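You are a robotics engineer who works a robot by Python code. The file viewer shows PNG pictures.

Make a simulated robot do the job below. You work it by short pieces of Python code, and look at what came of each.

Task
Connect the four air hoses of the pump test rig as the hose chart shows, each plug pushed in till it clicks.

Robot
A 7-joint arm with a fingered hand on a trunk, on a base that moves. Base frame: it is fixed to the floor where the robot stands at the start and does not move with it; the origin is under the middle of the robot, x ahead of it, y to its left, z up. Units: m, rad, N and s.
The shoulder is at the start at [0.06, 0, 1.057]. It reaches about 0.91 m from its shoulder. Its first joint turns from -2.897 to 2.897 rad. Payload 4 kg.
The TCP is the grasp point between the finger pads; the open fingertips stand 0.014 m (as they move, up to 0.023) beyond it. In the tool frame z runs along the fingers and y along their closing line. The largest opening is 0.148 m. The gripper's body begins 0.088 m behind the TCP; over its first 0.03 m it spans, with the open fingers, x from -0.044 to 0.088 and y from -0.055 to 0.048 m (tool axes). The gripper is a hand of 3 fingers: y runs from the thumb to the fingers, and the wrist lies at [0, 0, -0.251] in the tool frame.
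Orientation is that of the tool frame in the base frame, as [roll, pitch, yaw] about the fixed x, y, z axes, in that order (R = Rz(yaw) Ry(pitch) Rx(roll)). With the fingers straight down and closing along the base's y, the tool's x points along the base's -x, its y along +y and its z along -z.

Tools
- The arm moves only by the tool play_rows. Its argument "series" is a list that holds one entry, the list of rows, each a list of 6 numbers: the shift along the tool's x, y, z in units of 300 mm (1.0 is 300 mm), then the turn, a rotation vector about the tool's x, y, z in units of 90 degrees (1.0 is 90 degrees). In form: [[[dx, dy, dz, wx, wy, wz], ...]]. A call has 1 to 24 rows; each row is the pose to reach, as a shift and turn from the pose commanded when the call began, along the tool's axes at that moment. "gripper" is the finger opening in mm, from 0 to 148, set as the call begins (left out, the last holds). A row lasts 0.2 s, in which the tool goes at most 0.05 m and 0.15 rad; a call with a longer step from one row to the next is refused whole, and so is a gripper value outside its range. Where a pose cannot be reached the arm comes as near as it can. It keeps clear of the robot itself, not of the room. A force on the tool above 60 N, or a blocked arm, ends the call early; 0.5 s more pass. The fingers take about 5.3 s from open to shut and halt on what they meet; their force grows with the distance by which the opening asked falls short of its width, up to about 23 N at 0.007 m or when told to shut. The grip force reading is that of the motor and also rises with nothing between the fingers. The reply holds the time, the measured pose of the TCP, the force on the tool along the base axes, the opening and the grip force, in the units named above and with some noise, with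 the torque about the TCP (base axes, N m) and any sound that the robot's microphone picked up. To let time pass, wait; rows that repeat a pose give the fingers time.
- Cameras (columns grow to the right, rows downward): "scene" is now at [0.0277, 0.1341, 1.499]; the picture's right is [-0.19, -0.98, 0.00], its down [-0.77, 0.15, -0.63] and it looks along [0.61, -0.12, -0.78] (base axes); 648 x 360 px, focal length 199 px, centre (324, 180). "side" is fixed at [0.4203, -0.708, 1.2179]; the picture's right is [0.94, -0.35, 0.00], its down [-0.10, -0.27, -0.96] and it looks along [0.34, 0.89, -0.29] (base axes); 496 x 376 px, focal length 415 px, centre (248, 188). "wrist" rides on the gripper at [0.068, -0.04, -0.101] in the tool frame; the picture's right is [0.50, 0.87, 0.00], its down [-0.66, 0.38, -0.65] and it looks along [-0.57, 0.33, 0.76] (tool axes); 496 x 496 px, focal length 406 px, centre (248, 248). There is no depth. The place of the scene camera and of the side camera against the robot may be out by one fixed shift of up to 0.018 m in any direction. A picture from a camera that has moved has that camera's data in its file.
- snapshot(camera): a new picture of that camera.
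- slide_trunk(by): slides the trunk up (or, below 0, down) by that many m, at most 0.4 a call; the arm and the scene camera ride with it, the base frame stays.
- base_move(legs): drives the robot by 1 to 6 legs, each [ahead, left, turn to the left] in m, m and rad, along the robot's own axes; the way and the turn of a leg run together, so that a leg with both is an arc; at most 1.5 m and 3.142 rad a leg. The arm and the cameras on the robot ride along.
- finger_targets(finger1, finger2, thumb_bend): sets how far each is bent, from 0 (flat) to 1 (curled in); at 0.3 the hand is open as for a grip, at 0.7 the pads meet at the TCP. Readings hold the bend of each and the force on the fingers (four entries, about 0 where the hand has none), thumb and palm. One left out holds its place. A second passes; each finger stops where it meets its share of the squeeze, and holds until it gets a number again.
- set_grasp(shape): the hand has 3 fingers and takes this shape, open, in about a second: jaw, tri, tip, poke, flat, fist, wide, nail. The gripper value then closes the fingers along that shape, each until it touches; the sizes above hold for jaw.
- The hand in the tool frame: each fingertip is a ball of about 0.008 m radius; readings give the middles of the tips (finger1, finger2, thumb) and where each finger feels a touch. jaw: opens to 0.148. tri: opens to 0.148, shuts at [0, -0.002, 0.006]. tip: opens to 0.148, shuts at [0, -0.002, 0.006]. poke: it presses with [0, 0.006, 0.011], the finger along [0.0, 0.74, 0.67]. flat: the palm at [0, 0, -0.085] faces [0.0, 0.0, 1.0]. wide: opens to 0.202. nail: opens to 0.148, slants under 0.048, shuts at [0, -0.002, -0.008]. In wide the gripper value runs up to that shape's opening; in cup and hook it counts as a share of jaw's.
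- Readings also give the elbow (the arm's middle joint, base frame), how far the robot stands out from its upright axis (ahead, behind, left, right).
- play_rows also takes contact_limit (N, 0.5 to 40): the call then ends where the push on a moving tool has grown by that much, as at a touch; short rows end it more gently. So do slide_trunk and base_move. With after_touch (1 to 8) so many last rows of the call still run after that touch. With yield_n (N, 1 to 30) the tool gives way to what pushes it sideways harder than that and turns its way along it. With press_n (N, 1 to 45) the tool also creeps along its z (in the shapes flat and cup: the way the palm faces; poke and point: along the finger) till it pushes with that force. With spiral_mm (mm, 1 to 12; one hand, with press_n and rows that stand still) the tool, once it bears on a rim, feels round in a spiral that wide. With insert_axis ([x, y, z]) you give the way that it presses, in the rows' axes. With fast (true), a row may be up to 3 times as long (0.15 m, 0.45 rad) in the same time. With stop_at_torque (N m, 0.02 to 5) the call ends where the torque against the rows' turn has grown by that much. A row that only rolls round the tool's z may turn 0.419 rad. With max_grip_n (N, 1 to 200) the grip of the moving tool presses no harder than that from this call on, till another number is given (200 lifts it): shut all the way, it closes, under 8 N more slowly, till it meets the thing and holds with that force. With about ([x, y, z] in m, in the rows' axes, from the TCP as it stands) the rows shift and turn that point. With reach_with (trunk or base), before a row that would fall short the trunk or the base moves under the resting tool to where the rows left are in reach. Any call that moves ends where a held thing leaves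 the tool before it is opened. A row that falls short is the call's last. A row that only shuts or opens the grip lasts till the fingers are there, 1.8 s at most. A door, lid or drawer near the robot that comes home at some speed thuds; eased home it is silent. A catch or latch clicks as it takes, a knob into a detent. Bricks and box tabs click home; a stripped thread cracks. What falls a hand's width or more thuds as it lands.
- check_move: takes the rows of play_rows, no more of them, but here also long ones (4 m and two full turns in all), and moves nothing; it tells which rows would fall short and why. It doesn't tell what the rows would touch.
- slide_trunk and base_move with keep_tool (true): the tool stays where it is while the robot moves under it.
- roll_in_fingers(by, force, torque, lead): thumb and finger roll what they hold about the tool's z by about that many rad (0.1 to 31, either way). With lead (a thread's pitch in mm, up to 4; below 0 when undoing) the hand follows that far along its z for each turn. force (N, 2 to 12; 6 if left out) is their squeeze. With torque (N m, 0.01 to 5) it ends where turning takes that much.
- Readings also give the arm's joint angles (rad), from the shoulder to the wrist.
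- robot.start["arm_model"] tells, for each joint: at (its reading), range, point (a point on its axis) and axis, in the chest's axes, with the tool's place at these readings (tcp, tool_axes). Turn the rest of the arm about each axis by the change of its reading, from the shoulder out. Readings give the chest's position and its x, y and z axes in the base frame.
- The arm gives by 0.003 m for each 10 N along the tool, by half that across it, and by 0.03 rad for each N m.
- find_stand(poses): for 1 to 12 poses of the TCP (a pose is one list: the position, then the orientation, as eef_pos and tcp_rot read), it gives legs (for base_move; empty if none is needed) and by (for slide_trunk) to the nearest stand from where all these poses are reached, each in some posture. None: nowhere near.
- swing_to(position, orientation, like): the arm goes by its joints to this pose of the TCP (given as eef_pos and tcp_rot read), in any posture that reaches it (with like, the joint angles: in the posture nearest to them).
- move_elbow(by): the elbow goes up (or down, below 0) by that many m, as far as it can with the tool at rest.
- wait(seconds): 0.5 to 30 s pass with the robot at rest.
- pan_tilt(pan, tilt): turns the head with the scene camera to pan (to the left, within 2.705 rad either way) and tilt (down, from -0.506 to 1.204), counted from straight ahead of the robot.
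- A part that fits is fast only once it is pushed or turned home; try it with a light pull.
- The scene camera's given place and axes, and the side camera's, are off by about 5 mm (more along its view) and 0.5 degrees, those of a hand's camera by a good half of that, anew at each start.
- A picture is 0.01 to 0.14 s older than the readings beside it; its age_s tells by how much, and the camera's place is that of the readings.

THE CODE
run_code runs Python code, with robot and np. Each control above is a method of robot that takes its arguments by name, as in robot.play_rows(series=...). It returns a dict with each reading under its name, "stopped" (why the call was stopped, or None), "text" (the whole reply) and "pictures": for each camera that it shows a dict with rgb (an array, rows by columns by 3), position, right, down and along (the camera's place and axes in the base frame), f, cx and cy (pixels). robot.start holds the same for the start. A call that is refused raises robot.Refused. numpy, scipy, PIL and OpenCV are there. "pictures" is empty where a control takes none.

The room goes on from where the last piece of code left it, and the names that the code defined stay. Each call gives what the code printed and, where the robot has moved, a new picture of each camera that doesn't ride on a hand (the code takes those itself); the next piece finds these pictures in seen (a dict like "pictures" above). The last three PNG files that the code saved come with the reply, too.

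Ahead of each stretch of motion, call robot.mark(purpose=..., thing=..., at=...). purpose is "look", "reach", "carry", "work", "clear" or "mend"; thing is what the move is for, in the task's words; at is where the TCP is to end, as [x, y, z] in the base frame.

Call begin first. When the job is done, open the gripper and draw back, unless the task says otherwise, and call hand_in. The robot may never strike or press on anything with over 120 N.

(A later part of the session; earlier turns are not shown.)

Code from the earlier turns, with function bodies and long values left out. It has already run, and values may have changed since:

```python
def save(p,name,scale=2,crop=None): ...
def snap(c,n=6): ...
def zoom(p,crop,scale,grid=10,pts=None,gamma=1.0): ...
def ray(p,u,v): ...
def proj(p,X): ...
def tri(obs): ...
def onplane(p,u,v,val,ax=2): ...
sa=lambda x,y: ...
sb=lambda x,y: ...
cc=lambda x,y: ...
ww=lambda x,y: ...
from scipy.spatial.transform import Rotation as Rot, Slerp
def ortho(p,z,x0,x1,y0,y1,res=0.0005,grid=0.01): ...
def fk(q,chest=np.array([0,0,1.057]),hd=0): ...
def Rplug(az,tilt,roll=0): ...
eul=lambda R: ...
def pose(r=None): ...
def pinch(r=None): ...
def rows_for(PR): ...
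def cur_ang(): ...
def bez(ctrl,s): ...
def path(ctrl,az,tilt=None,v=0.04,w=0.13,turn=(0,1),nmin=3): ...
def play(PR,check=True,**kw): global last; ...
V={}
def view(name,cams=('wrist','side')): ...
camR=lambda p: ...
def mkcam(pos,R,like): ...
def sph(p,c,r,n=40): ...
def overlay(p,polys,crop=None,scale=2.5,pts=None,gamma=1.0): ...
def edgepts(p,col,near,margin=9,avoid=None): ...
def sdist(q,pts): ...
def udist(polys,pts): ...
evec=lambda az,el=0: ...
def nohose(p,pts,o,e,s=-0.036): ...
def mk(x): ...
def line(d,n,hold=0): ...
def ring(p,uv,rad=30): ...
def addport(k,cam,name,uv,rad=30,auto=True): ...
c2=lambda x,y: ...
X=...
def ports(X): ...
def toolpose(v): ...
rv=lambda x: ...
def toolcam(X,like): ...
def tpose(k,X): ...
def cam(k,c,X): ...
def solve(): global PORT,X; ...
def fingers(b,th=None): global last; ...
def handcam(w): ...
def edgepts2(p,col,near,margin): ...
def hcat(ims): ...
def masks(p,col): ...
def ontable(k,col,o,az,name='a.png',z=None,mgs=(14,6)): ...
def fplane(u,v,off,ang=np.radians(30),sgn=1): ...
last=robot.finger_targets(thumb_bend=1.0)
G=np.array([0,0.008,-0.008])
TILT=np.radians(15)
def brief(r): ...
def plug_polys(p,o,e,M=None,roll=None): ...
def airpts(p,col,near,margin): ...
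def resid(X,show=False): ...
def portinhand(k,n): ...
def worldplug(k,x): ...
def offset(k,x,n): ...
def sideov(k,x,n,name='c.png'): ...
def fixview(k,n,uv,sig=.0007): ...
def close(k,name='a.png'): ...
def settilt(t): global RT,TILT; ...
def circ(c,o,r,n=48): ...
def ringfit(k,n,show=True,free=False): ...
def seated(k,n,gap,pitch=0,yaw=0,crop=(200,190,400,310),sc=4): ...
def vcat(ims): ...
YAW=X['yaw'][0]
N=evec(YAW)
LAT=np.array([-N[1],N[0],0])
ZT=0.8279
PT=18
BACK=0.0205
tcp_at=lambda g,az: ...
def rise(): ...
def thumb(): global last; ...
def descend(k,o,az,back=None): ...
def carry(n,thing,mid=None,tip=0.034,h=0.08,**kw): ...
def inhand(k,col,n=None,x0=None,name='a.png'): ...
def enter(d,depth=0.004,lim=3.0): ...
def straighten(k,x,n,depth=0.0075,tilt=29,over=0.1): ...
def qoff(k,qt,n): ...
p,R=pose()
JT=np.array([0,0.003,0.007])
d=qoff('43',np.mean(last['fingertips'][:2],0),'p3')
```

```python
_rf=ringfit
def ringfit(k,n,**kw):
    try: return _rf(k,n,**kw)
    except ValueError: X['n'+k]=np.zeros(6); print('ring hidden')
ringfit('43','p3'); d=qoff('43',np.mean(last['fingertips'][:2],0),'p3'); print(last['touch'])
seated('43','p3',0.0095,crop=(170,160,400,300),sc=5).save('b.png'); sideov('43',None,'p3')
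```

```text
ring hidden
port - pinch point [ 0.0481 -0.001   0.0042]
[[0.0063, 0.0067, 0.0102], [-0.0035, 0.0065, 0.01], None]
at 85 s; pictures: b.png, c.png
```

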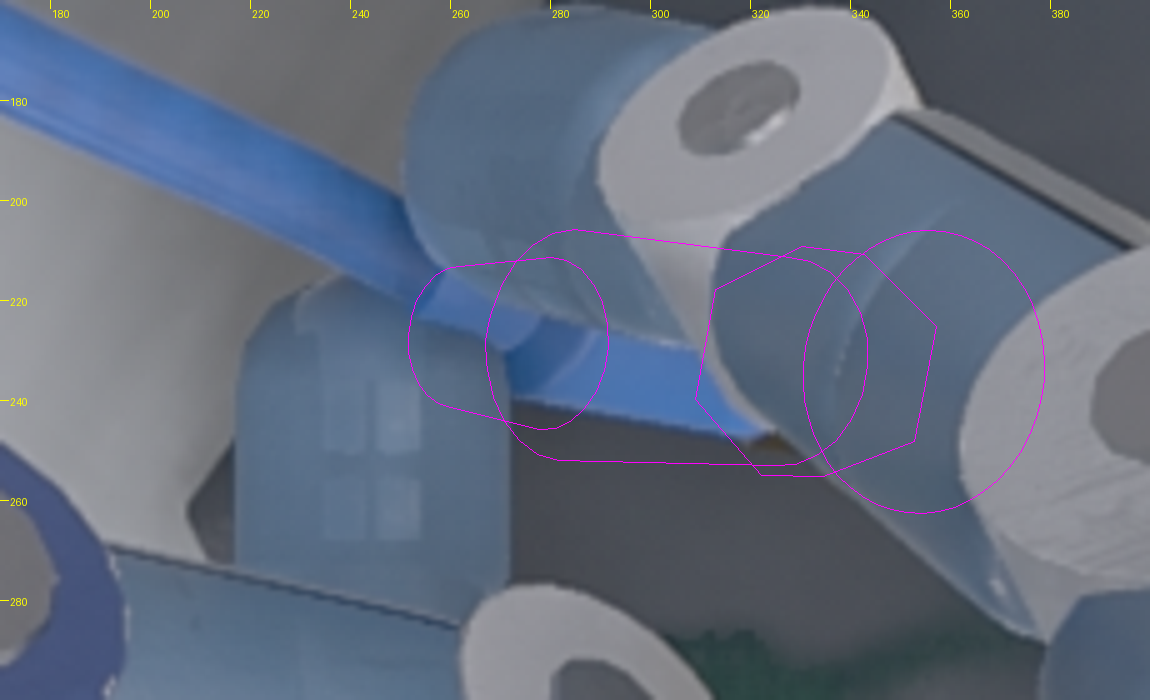

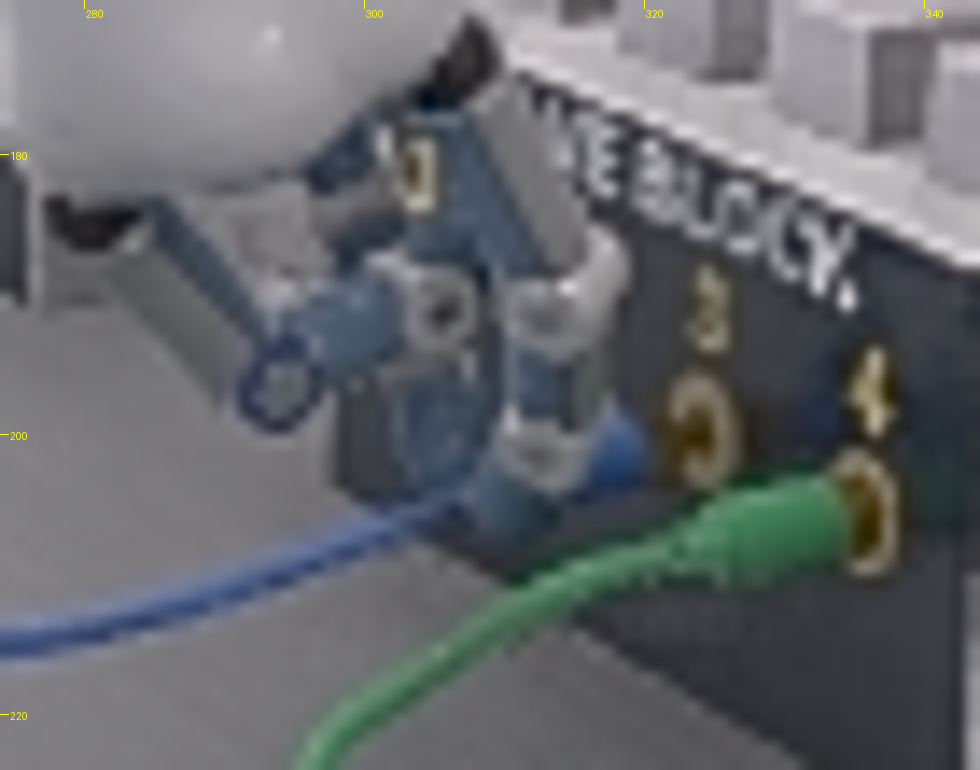

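```python
robot.mark(purpose='work',thing='blue hose plug into valve block port 3',at=[float(z) for z in pose()[0]+N*0.022])
p,R=pose()
play([(p+N*a+[0,0,z]-LAT*z*.2,R) for a,z in ((0.0005,0.002),(0.0015,0.0038),(0.0045,0.0038),(0.008,0.0038),(0.012,0.0038),(0.016,0.0038))],check=False,contact_limit=20)
view('44'); ringfit('44','p3'); d=qoff('44',np.mean(last['fingertips'][:2],0),'p3')
seated('44','p3',0.0075,crop=(170,160,400,300),sc=5).save('b.png'); sideov('44',None,'p3')
```

```text
t 86.8 | pinch [0.9151 0.1768 0.892 ] az 0.074 F [-10.2, 0.2, -1.1]  M [0.02, 0.1, 0.07] bend [0.7, 0.7, 1.0] ff [9.1, 6.9, 0.0, 0.0, 0.1, 0.0]
    fingertips: [[0.0098, 0.0005, 0.005], [-0.0097, 0.0005, 0.0042], [0.0005, 0.0269, -0.0409]]
    touch: [[0.0083, 0.0035, 0.0107], [-0.0066, 0.0051, 0.0088], -]
    joint angles: [-0.077, 0.815, -0.497, 1.496, 0.962, 0.588, -1.0]
ring 44 [327.8098 219.8884] shift [ 0.0002 -0.0001  0.0009] R 0.01110 n 10 cost 2.7
port - pinch point [ 0.04    0.0015 -0.0026]
at 87 s; pictures: scene, side, b.png, c.png
```

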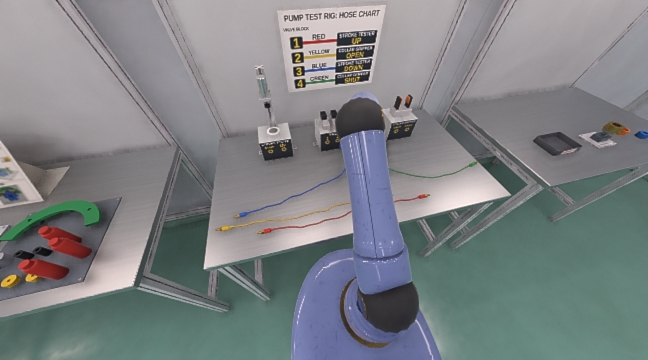

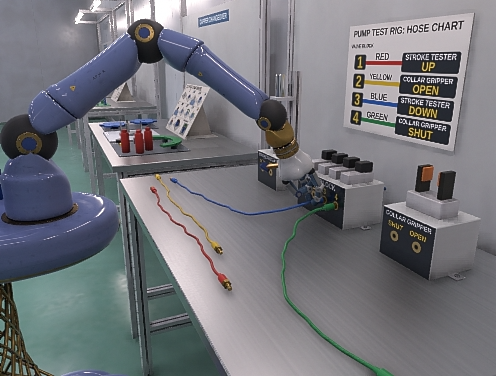

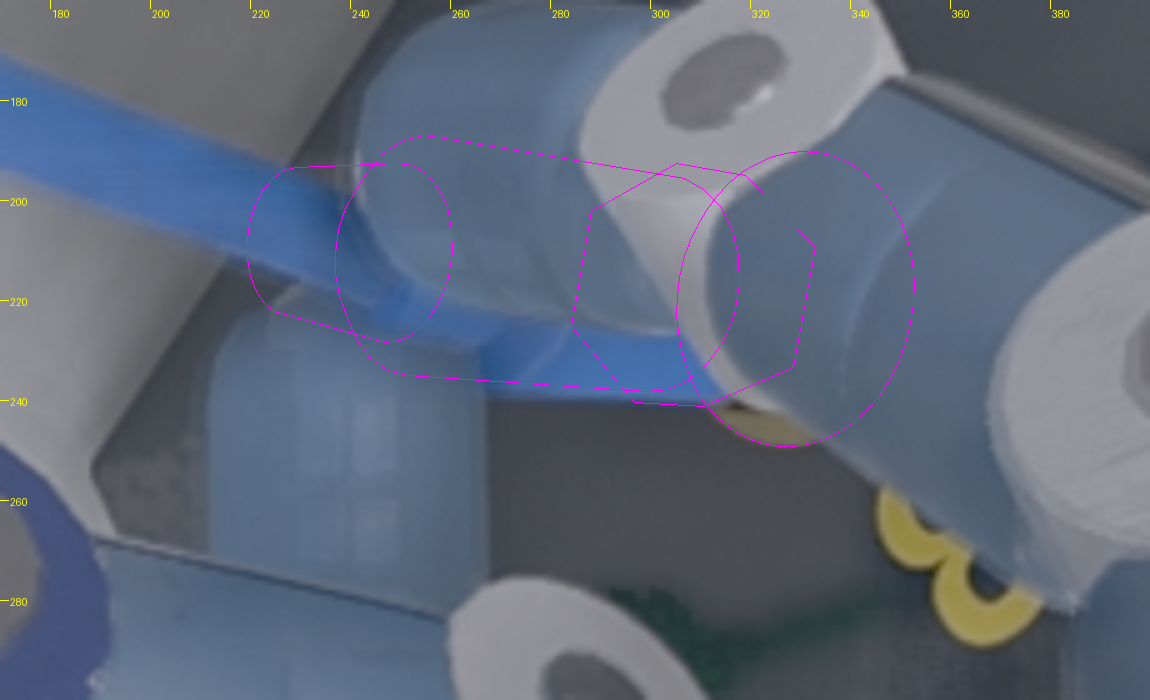

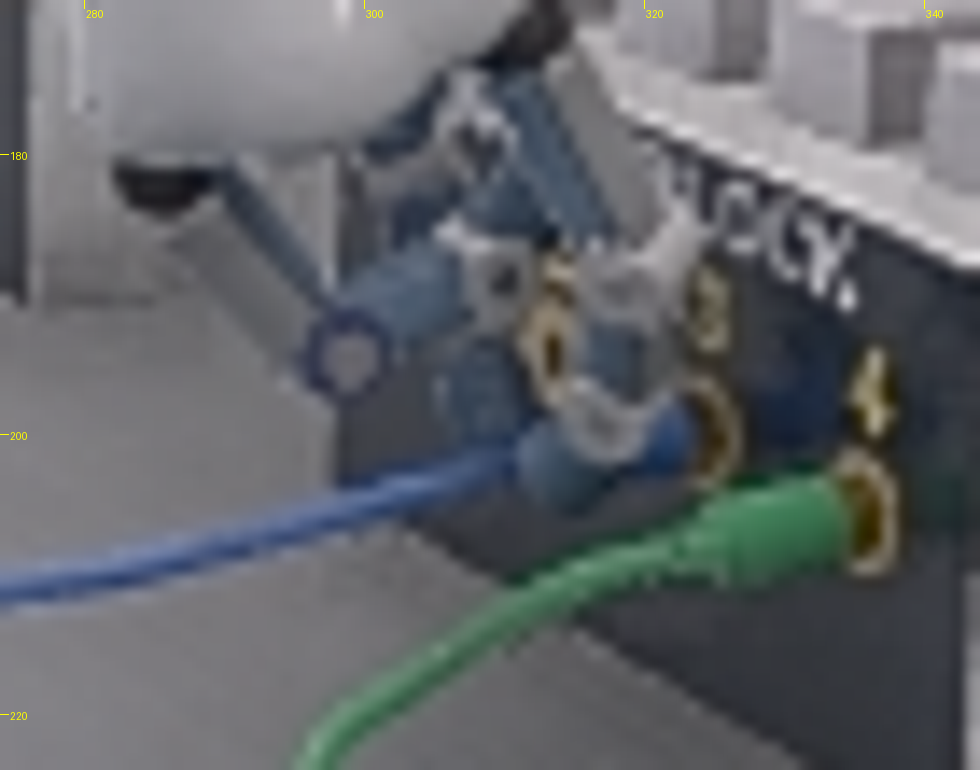

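```python
print(robot.snapshot(camera='side')['text'])
play(line(N*0.010+[0,0,-0.0015],4,1),check=False,contact_limit=14)
view('45'); ringfit('45','p3'); d=qoff('45',np.mean(last['fingertips'][:2],0),'p3')
seated('45','p3',0.001,crop=(170,160,400,300),sc=5).save('b.png'); sideov('45',None,'p3')
```

```text
taken
t 88.5 | pinch [0.9223 0.1765 0.8931] az 0.074 F [-21.9, -0.2, 4.5]  M [0.02, 0.14, 0.03] bend [0.7, 0.71, 1.0] ff [13.5, 10.7, 0.0, 0.1, 0.0, 0.1]
    fingertips: [[0.0107, -0.0048, 0.0051], [-0.0084, -0.0022, 0.005], [-0.0008, 0.0276, -0.0391]]
    touch: [[0.0088, 0.0, 0.0083], [-0.0066, 0.0009, 0.0079], -]
    joint angles: [-0.079, 0.836, -0.506, 1.456, 0.949, 0.607, -0.972]
ring 45 [315.0217 215.2325] shift [ 0.0002 -0.0001  0.0004] R 0.01110 n 10 cost 1.3
port - pinch point [ 0.0368  0.0007 -0.0018]
at 89 s; pictures: scene, side, b.png, c.png
```

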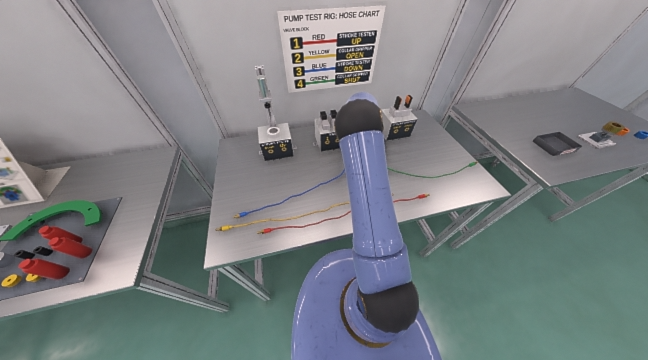

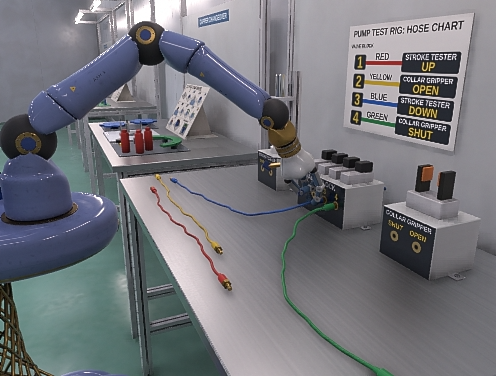

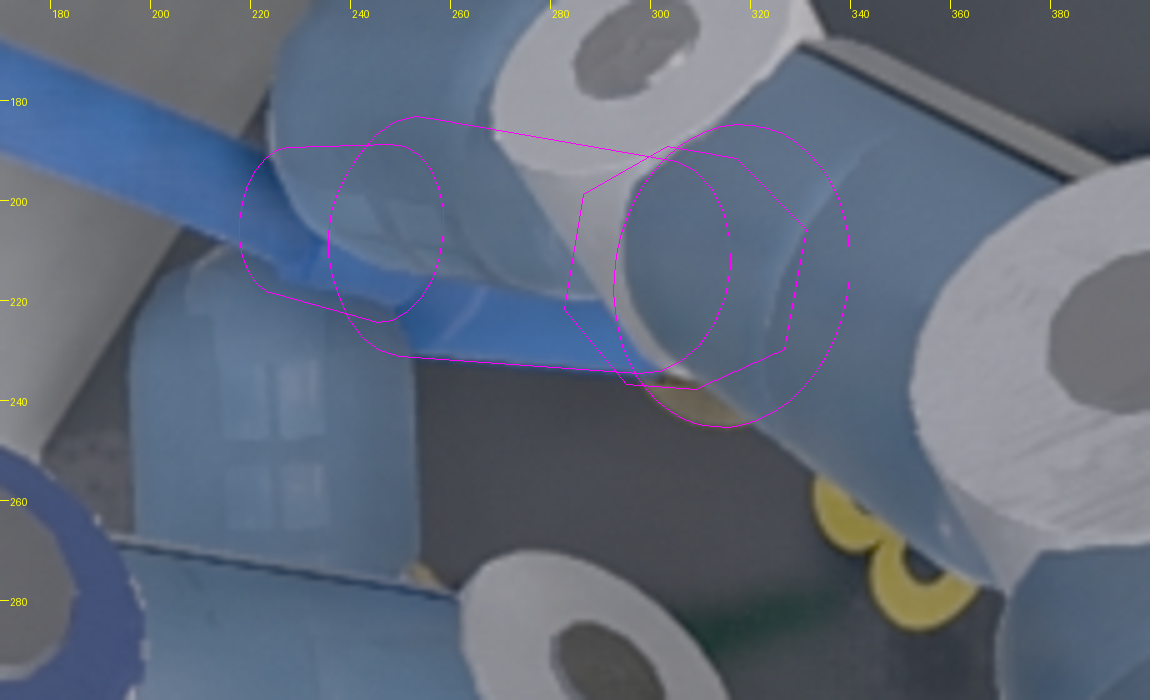

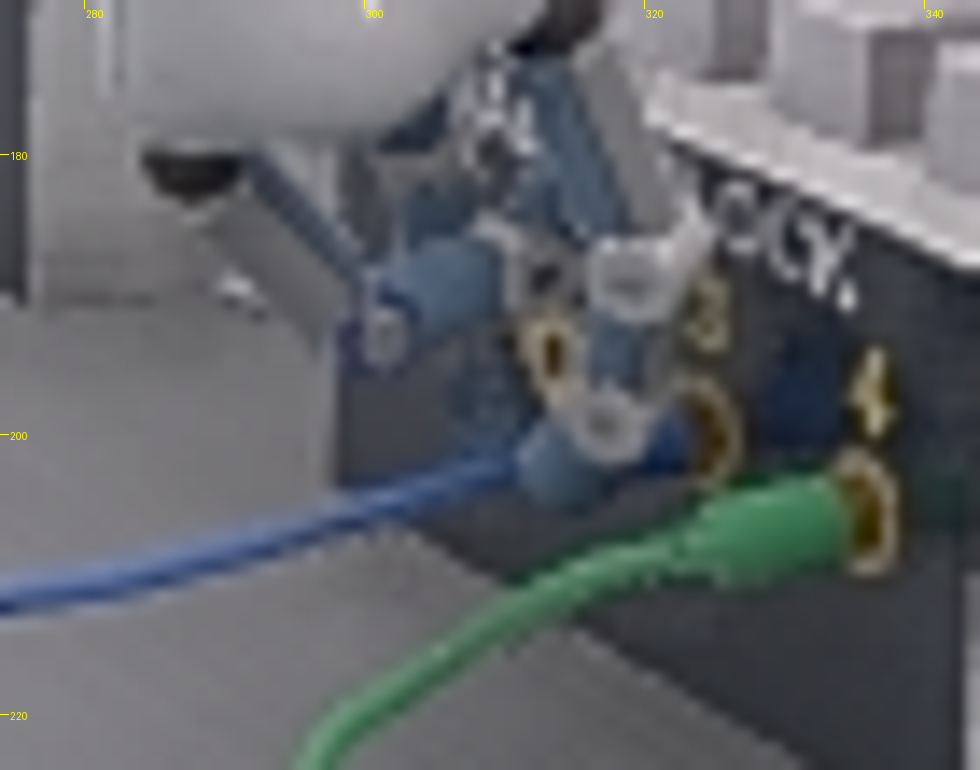

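```python
def snap(c,n=6):
    ps=[]
    for _ in range(n):
        r=robot.snapshot(camera=c); ps.append(r['pictures'][c])
        if r['text'].strip()!='taken': print('snapshot says:',r['text'])
    p=dict(ps[-1]); ref=np.asarray(p['rgb'],float); ps=[q for q in ps if np.linalg.norm(q['position']-p['position'])<3e-4]
    p['rgb']=np.mean([np.asarray(q['rgb'],float) for q in ps],0); return p
def view(name,cams=('side','wrist')):
    V[name]={c:snap(c,5) for c in cams}; V[name]['r']=last; return V[name]
play(line(-N*0.025,5,1),check=False)
view('46'); ringfit('46','p3'); d=qoff('46',np.mean(last['fingertips'][:2],0),'p3')
seated('46','p3',0.001,crop=(170,160,400,300),sc=5).save('b.png'); sideov('46',None,'p3')
```

```text
t 89.9 | pinch [0.908  0.1782 0.8884] az 0.072 F [5.3, 2.1, -0.1]  M [0.01, 0.04, 0.02] bend [0.67, 0.66, 1.0] ff [7.1, 6.4, 0.0, 0.0, 0.0, 0.0]
    fingertips: [[0.0084, 0.0102, 0.0068], [-0.0102, 0.0102, 0.0082], [0.0007, 0.0271, -0.0425]]
    touch: [[0.0043, 0.0104, 0.0105], [-0.0057, 0.0122, 0.0116], -]
    joint angles: [-0.063, 0.785, -0.469, 1.553, 0.977, 0.548, -1.044]
ring hidden
port - pinch point [ 0.0383  0.0007 -0.0012]
at 90 s; pictures: scene, side, b.png, c.png
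```

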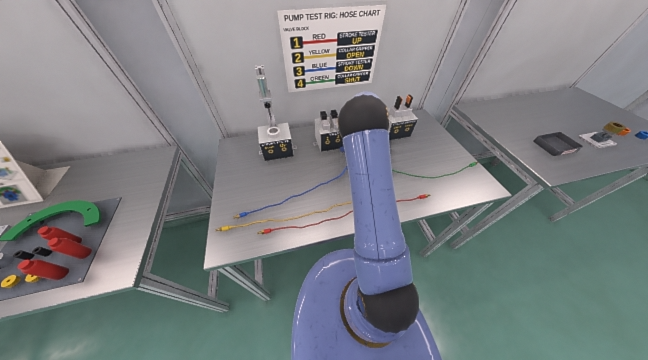

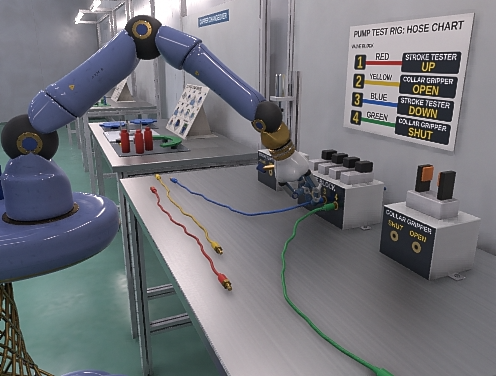

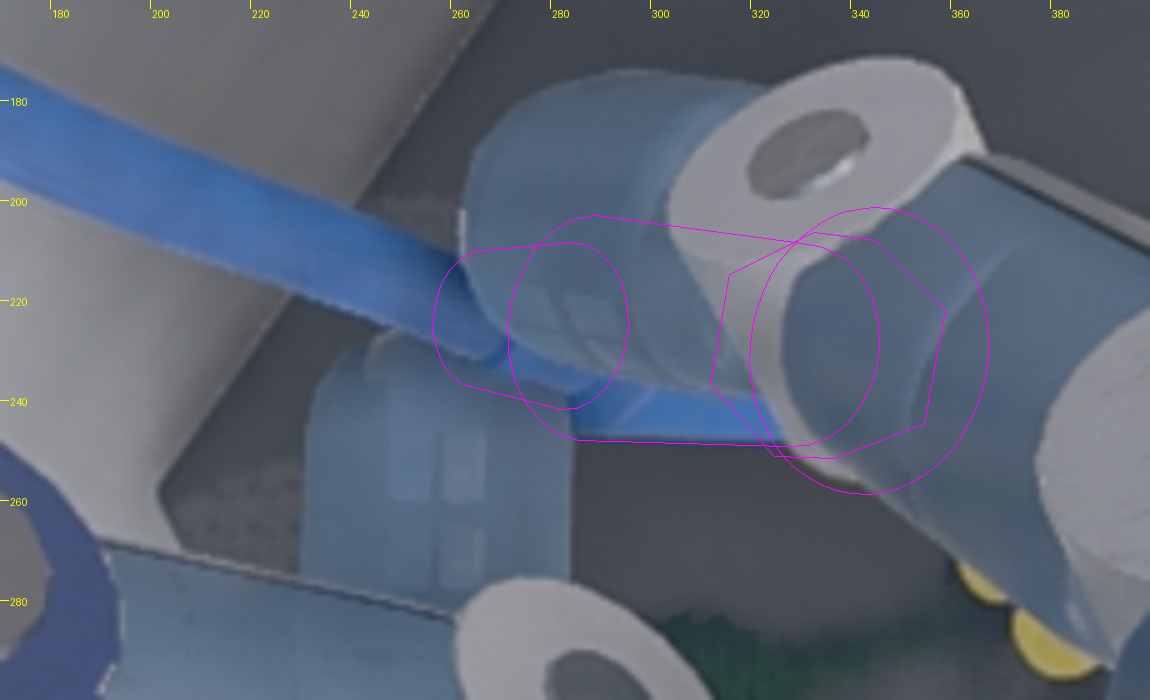

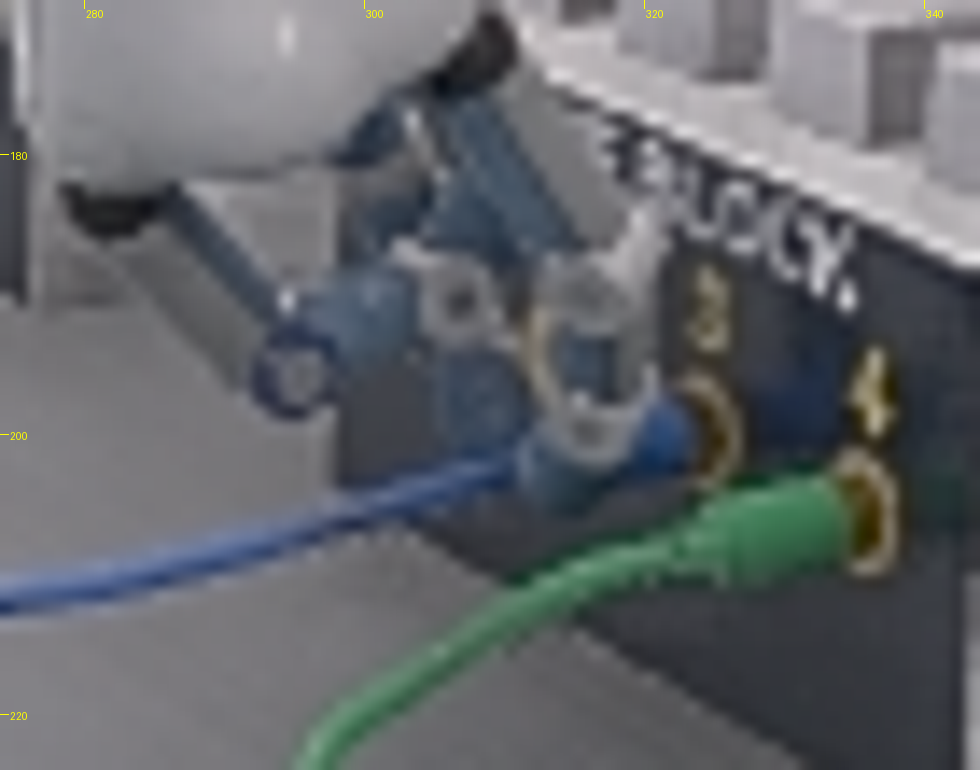

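```python
play(line(-N*0.003,1,1),check=False)
robot.mark(purpose='clear',thing='blue hose plug in valve block port 3',at=[float(z) for z in pose()[0]+[0,0,0.048]])
fingers(0.63)
v=view('47',('side','scene','wrist')); ringfit('47','p3'); seated('47','p3',0.001,crop=(170,130,430,330),sc=4).save('b.png')
ortho(cam('47','scene',X),0.828,0.48,1.0,0.2,0.82,0.0006,0.02).save('c.png')
```

```text
t 90.5 | pinch [0.9047 0.1771 0.8904] az 0.072 F [6.9, 0.9, 0.4]  M [0.0, -0.04, 0.01] bend [0.67, 0.66, 1.0] ff [4.7, 3.7, 0.0, 0.0, 0.0, 0.1]
    fingertips: [[0.0082, 0.0103, 0.0064], [-0.0104, 0.011, 0.0085], [0.0007, 0.0271, -0.0425]]
    touch: [[0.0024, 0.0101, 0.0107], [-0.0038, 0.0111, 0.0097], -]
    joint angles: [-0.063, 0.777, -0.466, 1.566, 0.979, 0.543, -1.051]
t 91.7 | pinch [0.902  0.1763 0.8904] az 0.071 F [0.0, -0.4, -0.5] [1.48, 0.26, -0.26] M [0.04, 0.01, 0.01] bend [0.63, 0.63, 1.0] ff [0.0, 0.1, 0.0, 0.0, 0.0, 0.1]
    fingertips: [[0.0175, 0.0109, 0.0064], [-0.0182, 0.0118, 0.0055], [0.0002, 0.0293, -0.0378]]
    joint angles: [-0.063, 0.773, -0.468, 1.571, 0.977, 0.543, -1.051]
grip 0.0 0.0364
ring 47 [350.1721 225.3478] shift [-0.     -0.0002  0.    ] R 0.01110 n 19 cost 1.2
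at 92 s; pictures: scene, side, b.png, c.png
```

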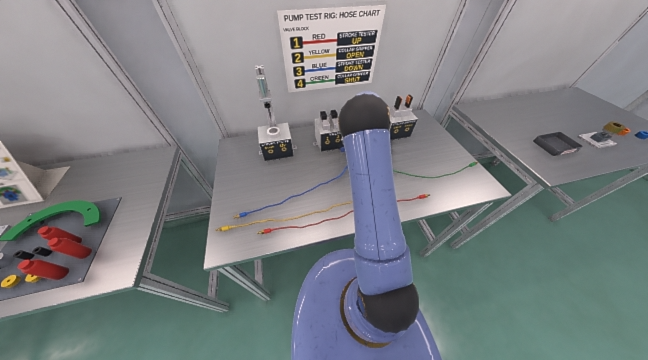

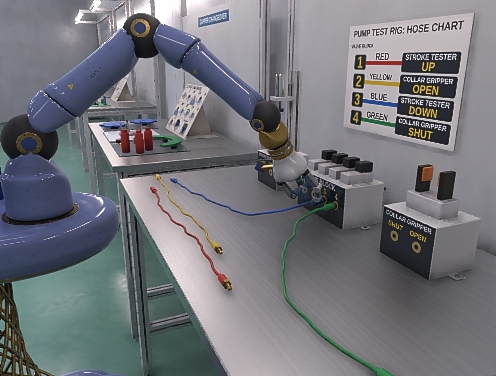

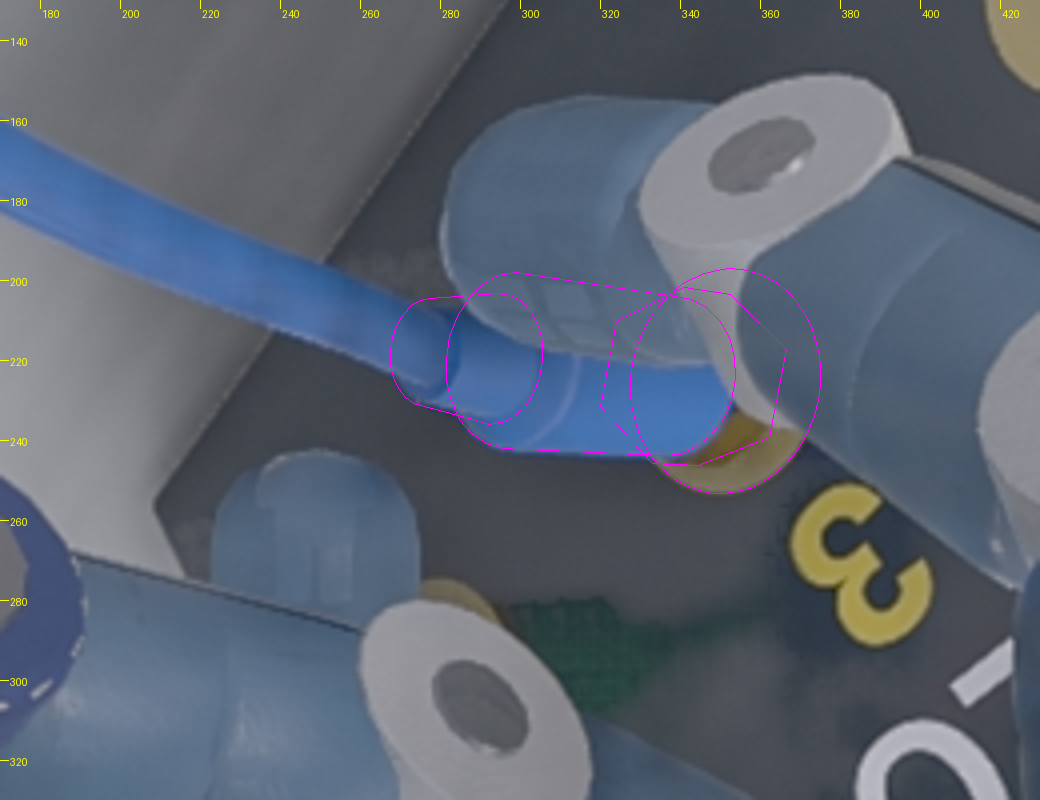

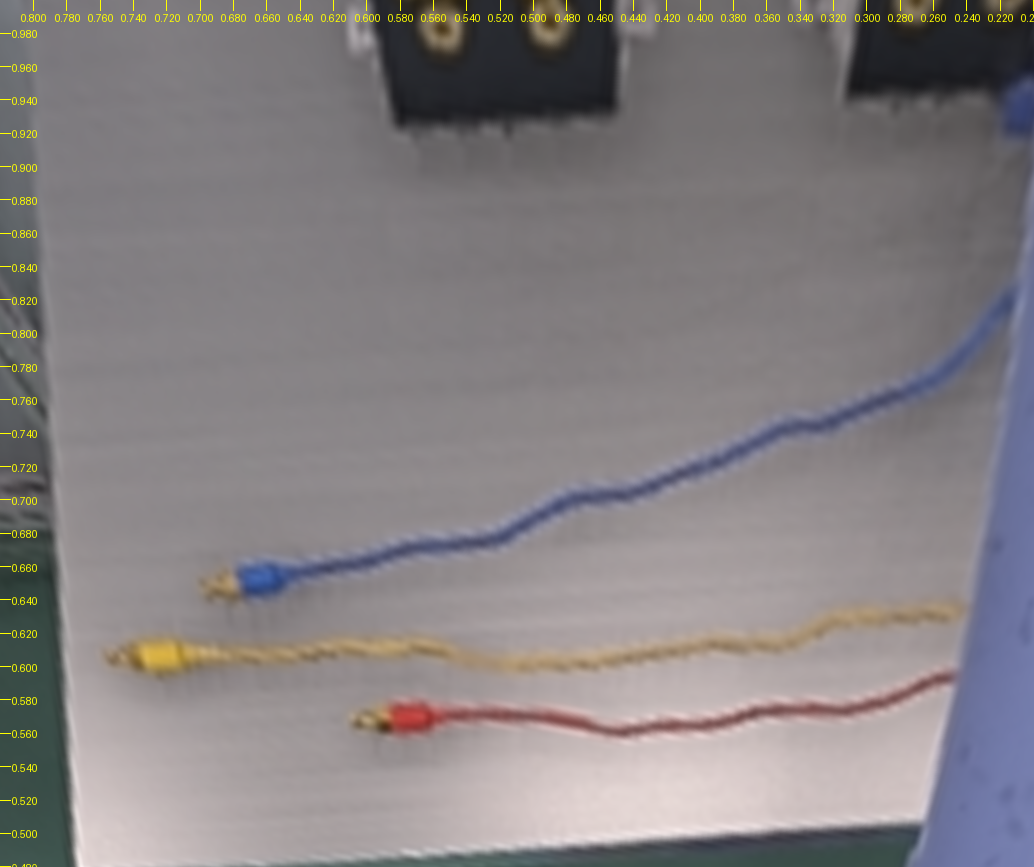

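```python
def goto(o,az,thing,mid=None):
    settilt(PT); g=np.array(o)-BACK*evec(az)
    robot.mark(purpose='reach',thing=thing,at=tcp_at(g,az))
    play(path((mid or [])+[g+[0.0,0,0.12],g+[0,0,0.034]],az,v=0.045,w=0.14),gripper=40)
rise()
o=np.array([0.650,0.683,ZT]); az=1.69; BACK=0.022
goto(o,az,'left plug of the blue hose')
v=view('48'); o,az=ontable('48','blue',o,az,'a.png',z=ZT,mgs=(20,10,6)); save(v['wrist'],'b.png',1.5)
```

```text
t 92.7 | pinch [0.886  0.1752 0.936 ] az 0.069 F [-0.7, 0.1, 0.3]  M [0.03, 0.03, -0.01] bend [0.63, 0.63, 1.0] ff [0.0, 0.0, 0.1, 0.1, 0.0, 0.0]
    fingertips: [[0.0175, 0.0109, 0.0064], [-0.0182, 0.01, 0.006], [0.0007, 0.0285, -0.038]]
    joint angles: [-0.103, 0.663, -0.525, 1.618, 0.899, 0.6, -0.991]
check: every row is in reach
fingertips at the last pose, as now bent (base frame): [[0.633, 0.666, 0.852], [0.669, 0.669, 0.851], [0.651, 0.671, 0.899]]
t 96.6 | pinch [0.6513 0.6617 0.8641] az 1.692 F [0.1, -0.1, -0.3]  M [0.01, -0.03, -0.01] bend [0.63, 0.63, 0.53] ff [0.0, 0.1, 0.0, 0.1, 0.0, 0.0]
    fingertips: [[0.0243, 0.0147, -0.007], [-0.0238, 0.0143, -0.008], [-0.0004, -0.0284, -0.0076]]
    joint angles: [-0.691, 0.644, -0.084, 1.749, 0.541, 0.667, -1.475]
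on table [0.6472 0.6804 0.8279] az 1.751 roll 0.74 cost 36.9 n 186
at 97 s; pictures: scene, side, a.png, b.png
```

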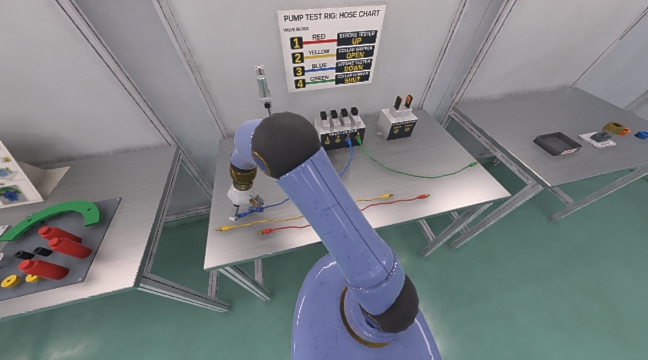

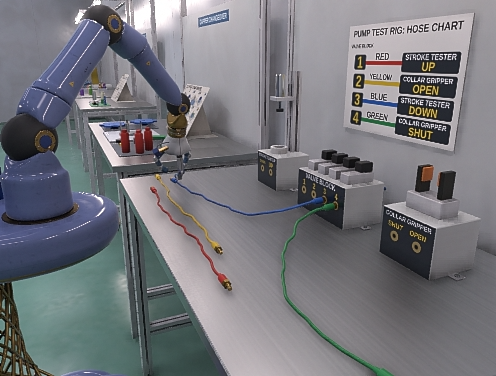

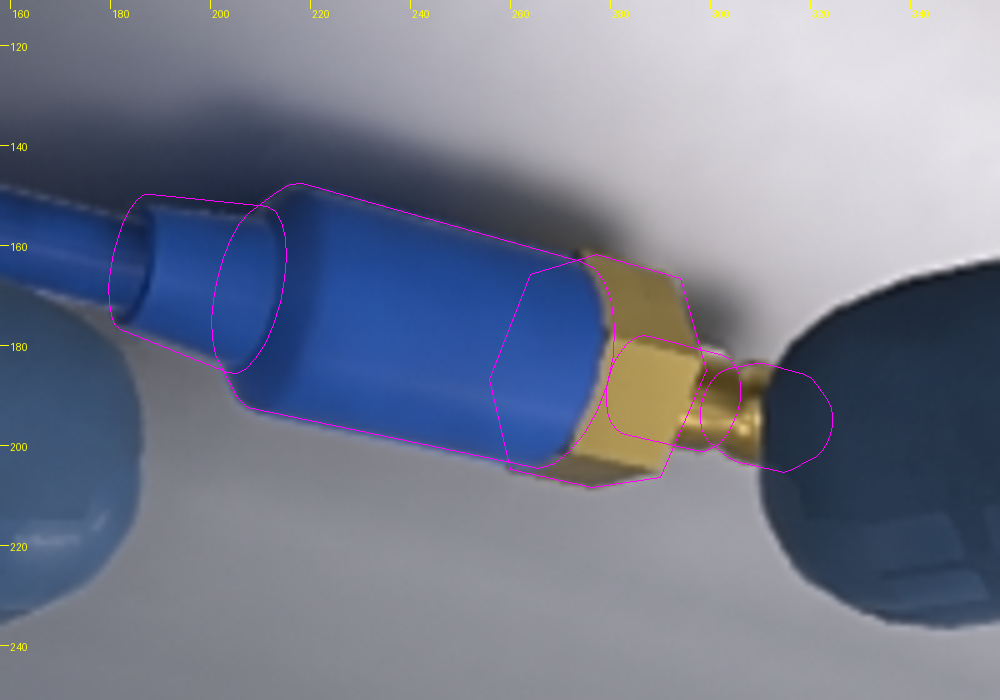

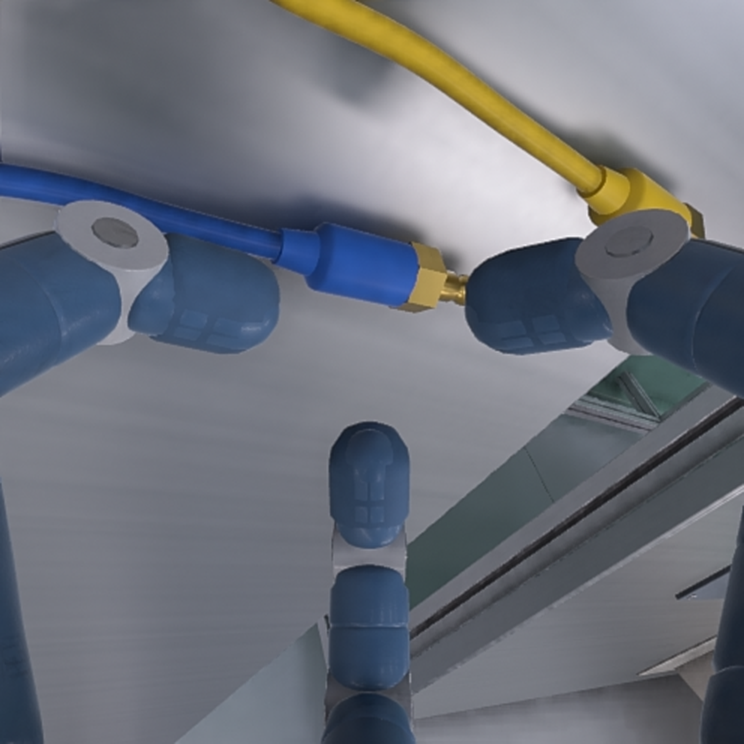

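```python
def pick(k,o,az):
    thumb()
    g=o-BACK*evec(az); p,R=tpose(k,X); p0,R0=pose(); d=g-(p+R@G); w=Rot.from_matrix(Rplug(az,TILT)@R.T).as_rotvec(); c=p0+R0@G; H=-d[2]; PR=[]
    for h in list(np.linspace(H,0.007,7)[1:])+[0.005,0.003,0.001,-0.001,-0.003,-0.005,-0.007,-0.0064]:
        u=min(1,(H-h)/(H-0.014)); Q=rv(w*u)@R0; PR.append((c+np.r_[d[:2]*u,h-H]-Q@G,Q))
    play(PR,check=False,contact_limit=2.0,after_touch=1,max_grip_n=200)
    if abs(pinch()[2]-0.8283)>0.0022: print('unexpected height'); return False
    fingers(1.0); return True
pick('48',o,az); close('49')
```

```text
t 101.1 | pinch [0.6528 0.659  0.8282] az 1.748 F [-0.5, -0.4, 0.3]  M [-0.01, 0.01, -0.01] bend [0.63, 0.63, 1.0] ff [0.1, 0.0, 0.0, 0.0, 0.1, 0.0]
    fingertips: [[0.0242, 0.0136, -0.0084], [-0.0238, 0.0143, -0.008], [-0.0001, 0.0274, -0.0383]]
    joint angles: [-0.665, 0.721, -0.063, 1.74, 0.578, 0.623, -1.587]
    a touch in row 11; it went on from row 14
t 102.4 | pinch [0.6529 0.6591 0.8286] az 1.748 F [0.2, 0.0, 0.3] [0.37, 0.61, 2.44] M [-0.01, 0.01, -0.01] bend [0.73, 0.72, 1.0] ff [6.0, 6.4, 0.0, 0.0, 0.0, 0.0]
    fingertips: [[0.0138, 0.0061, -0.0125], [-0.0137, 0.0047, -0.0083], [-0.0001, 0.0274, -0.0383]]
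    touch: [[0.007, 0.006, -0.0059], [-0.0076, 0.0063, -0.0078], -]
    joint angles: [-0.665, 0.721, -0.063, 1.74, 0.578, 0.623, -1.585]
grip 5.7 0.0224
at 102 s; pictures: scene, side, a.png
```

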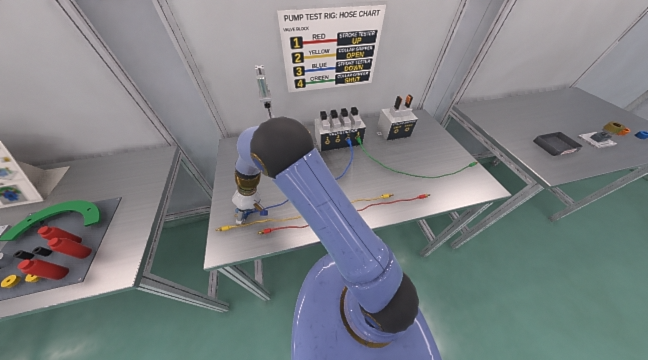

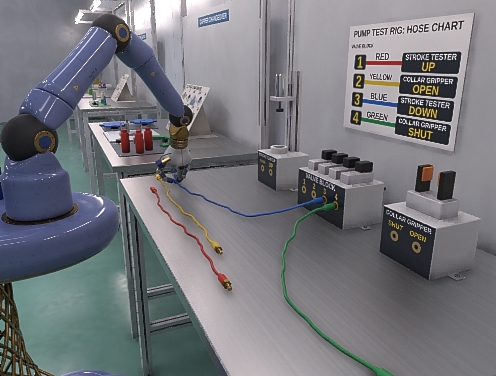

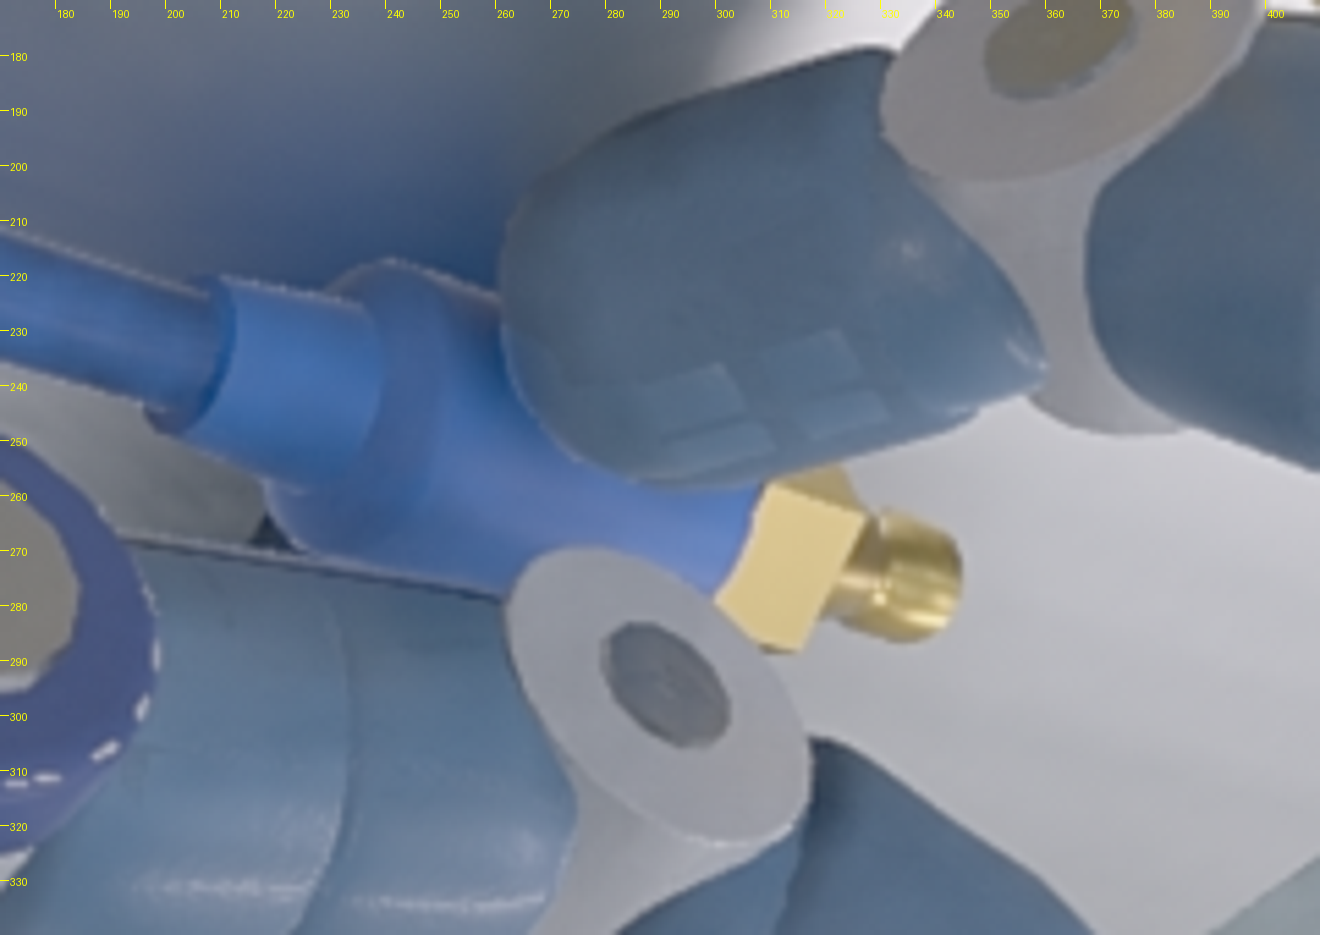

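```python
carry('down','blue hose plug to stroke tester DOWN',mid=[np.array([0.70,0.56,0.90])],h=0.06)
v=view('50'); x=inhand('50','blue','down'); d=offset('50',x,'down'); sideov('50',x,'down'); save(v['wrist'],'b.png',1.5)
```

```text
check: every row is in reach
fingertips at the last pose, as now bent (base frame): [[0.877, 0.556, 0.879], [0.879, 0.528, 0.876], [0.891, 0.543, 0.911]]
t 106.6 | pinch [0.8819 0.5443 0.8755] az 0.064 F [-0.2, -0.4, -0.5]  M [-0.01, -0.01, 0.04] bend [0.73, 0.72, 1.0] ff [5.5, 5.3, 0.0, 0.1, 0.0, 0.0]
    fingertips: [[0.0144, 0.0037, -0.0122], [-0.0134, 0.0055, -0.0089], [-0.0001, 0.0271, -0.0416]]
    touch: [[0.0064, 0.0053, -0.0058], [-0.0061, 0.0062, -0.0084], -]
    joint angles: [-0.826, 1.002, -0.735, 1.253, 0.677, 0.817, -0.014]
ring 50 [375.1915 279.5749] shift [0.0007 0.0009 0.0004] R 0.01110 n 64 cost 6.3
in hand: shoulder [0.0168 0.0004 0.0001] yaw,pitch,roll [-0.0079  0.0176  0.5019] tips mid [-0.004   0.0005  0.0014] tip [0.0338 0.0003 0.0004] cost 86.2 n 213
port - tip (ahead,left,up) [ 0.0158 -0.0023 -0.0007] plug yaw,pitch [-0.008  0.018]
at 107 s; pictures: scene, side, a.png, c.png, b.png
```

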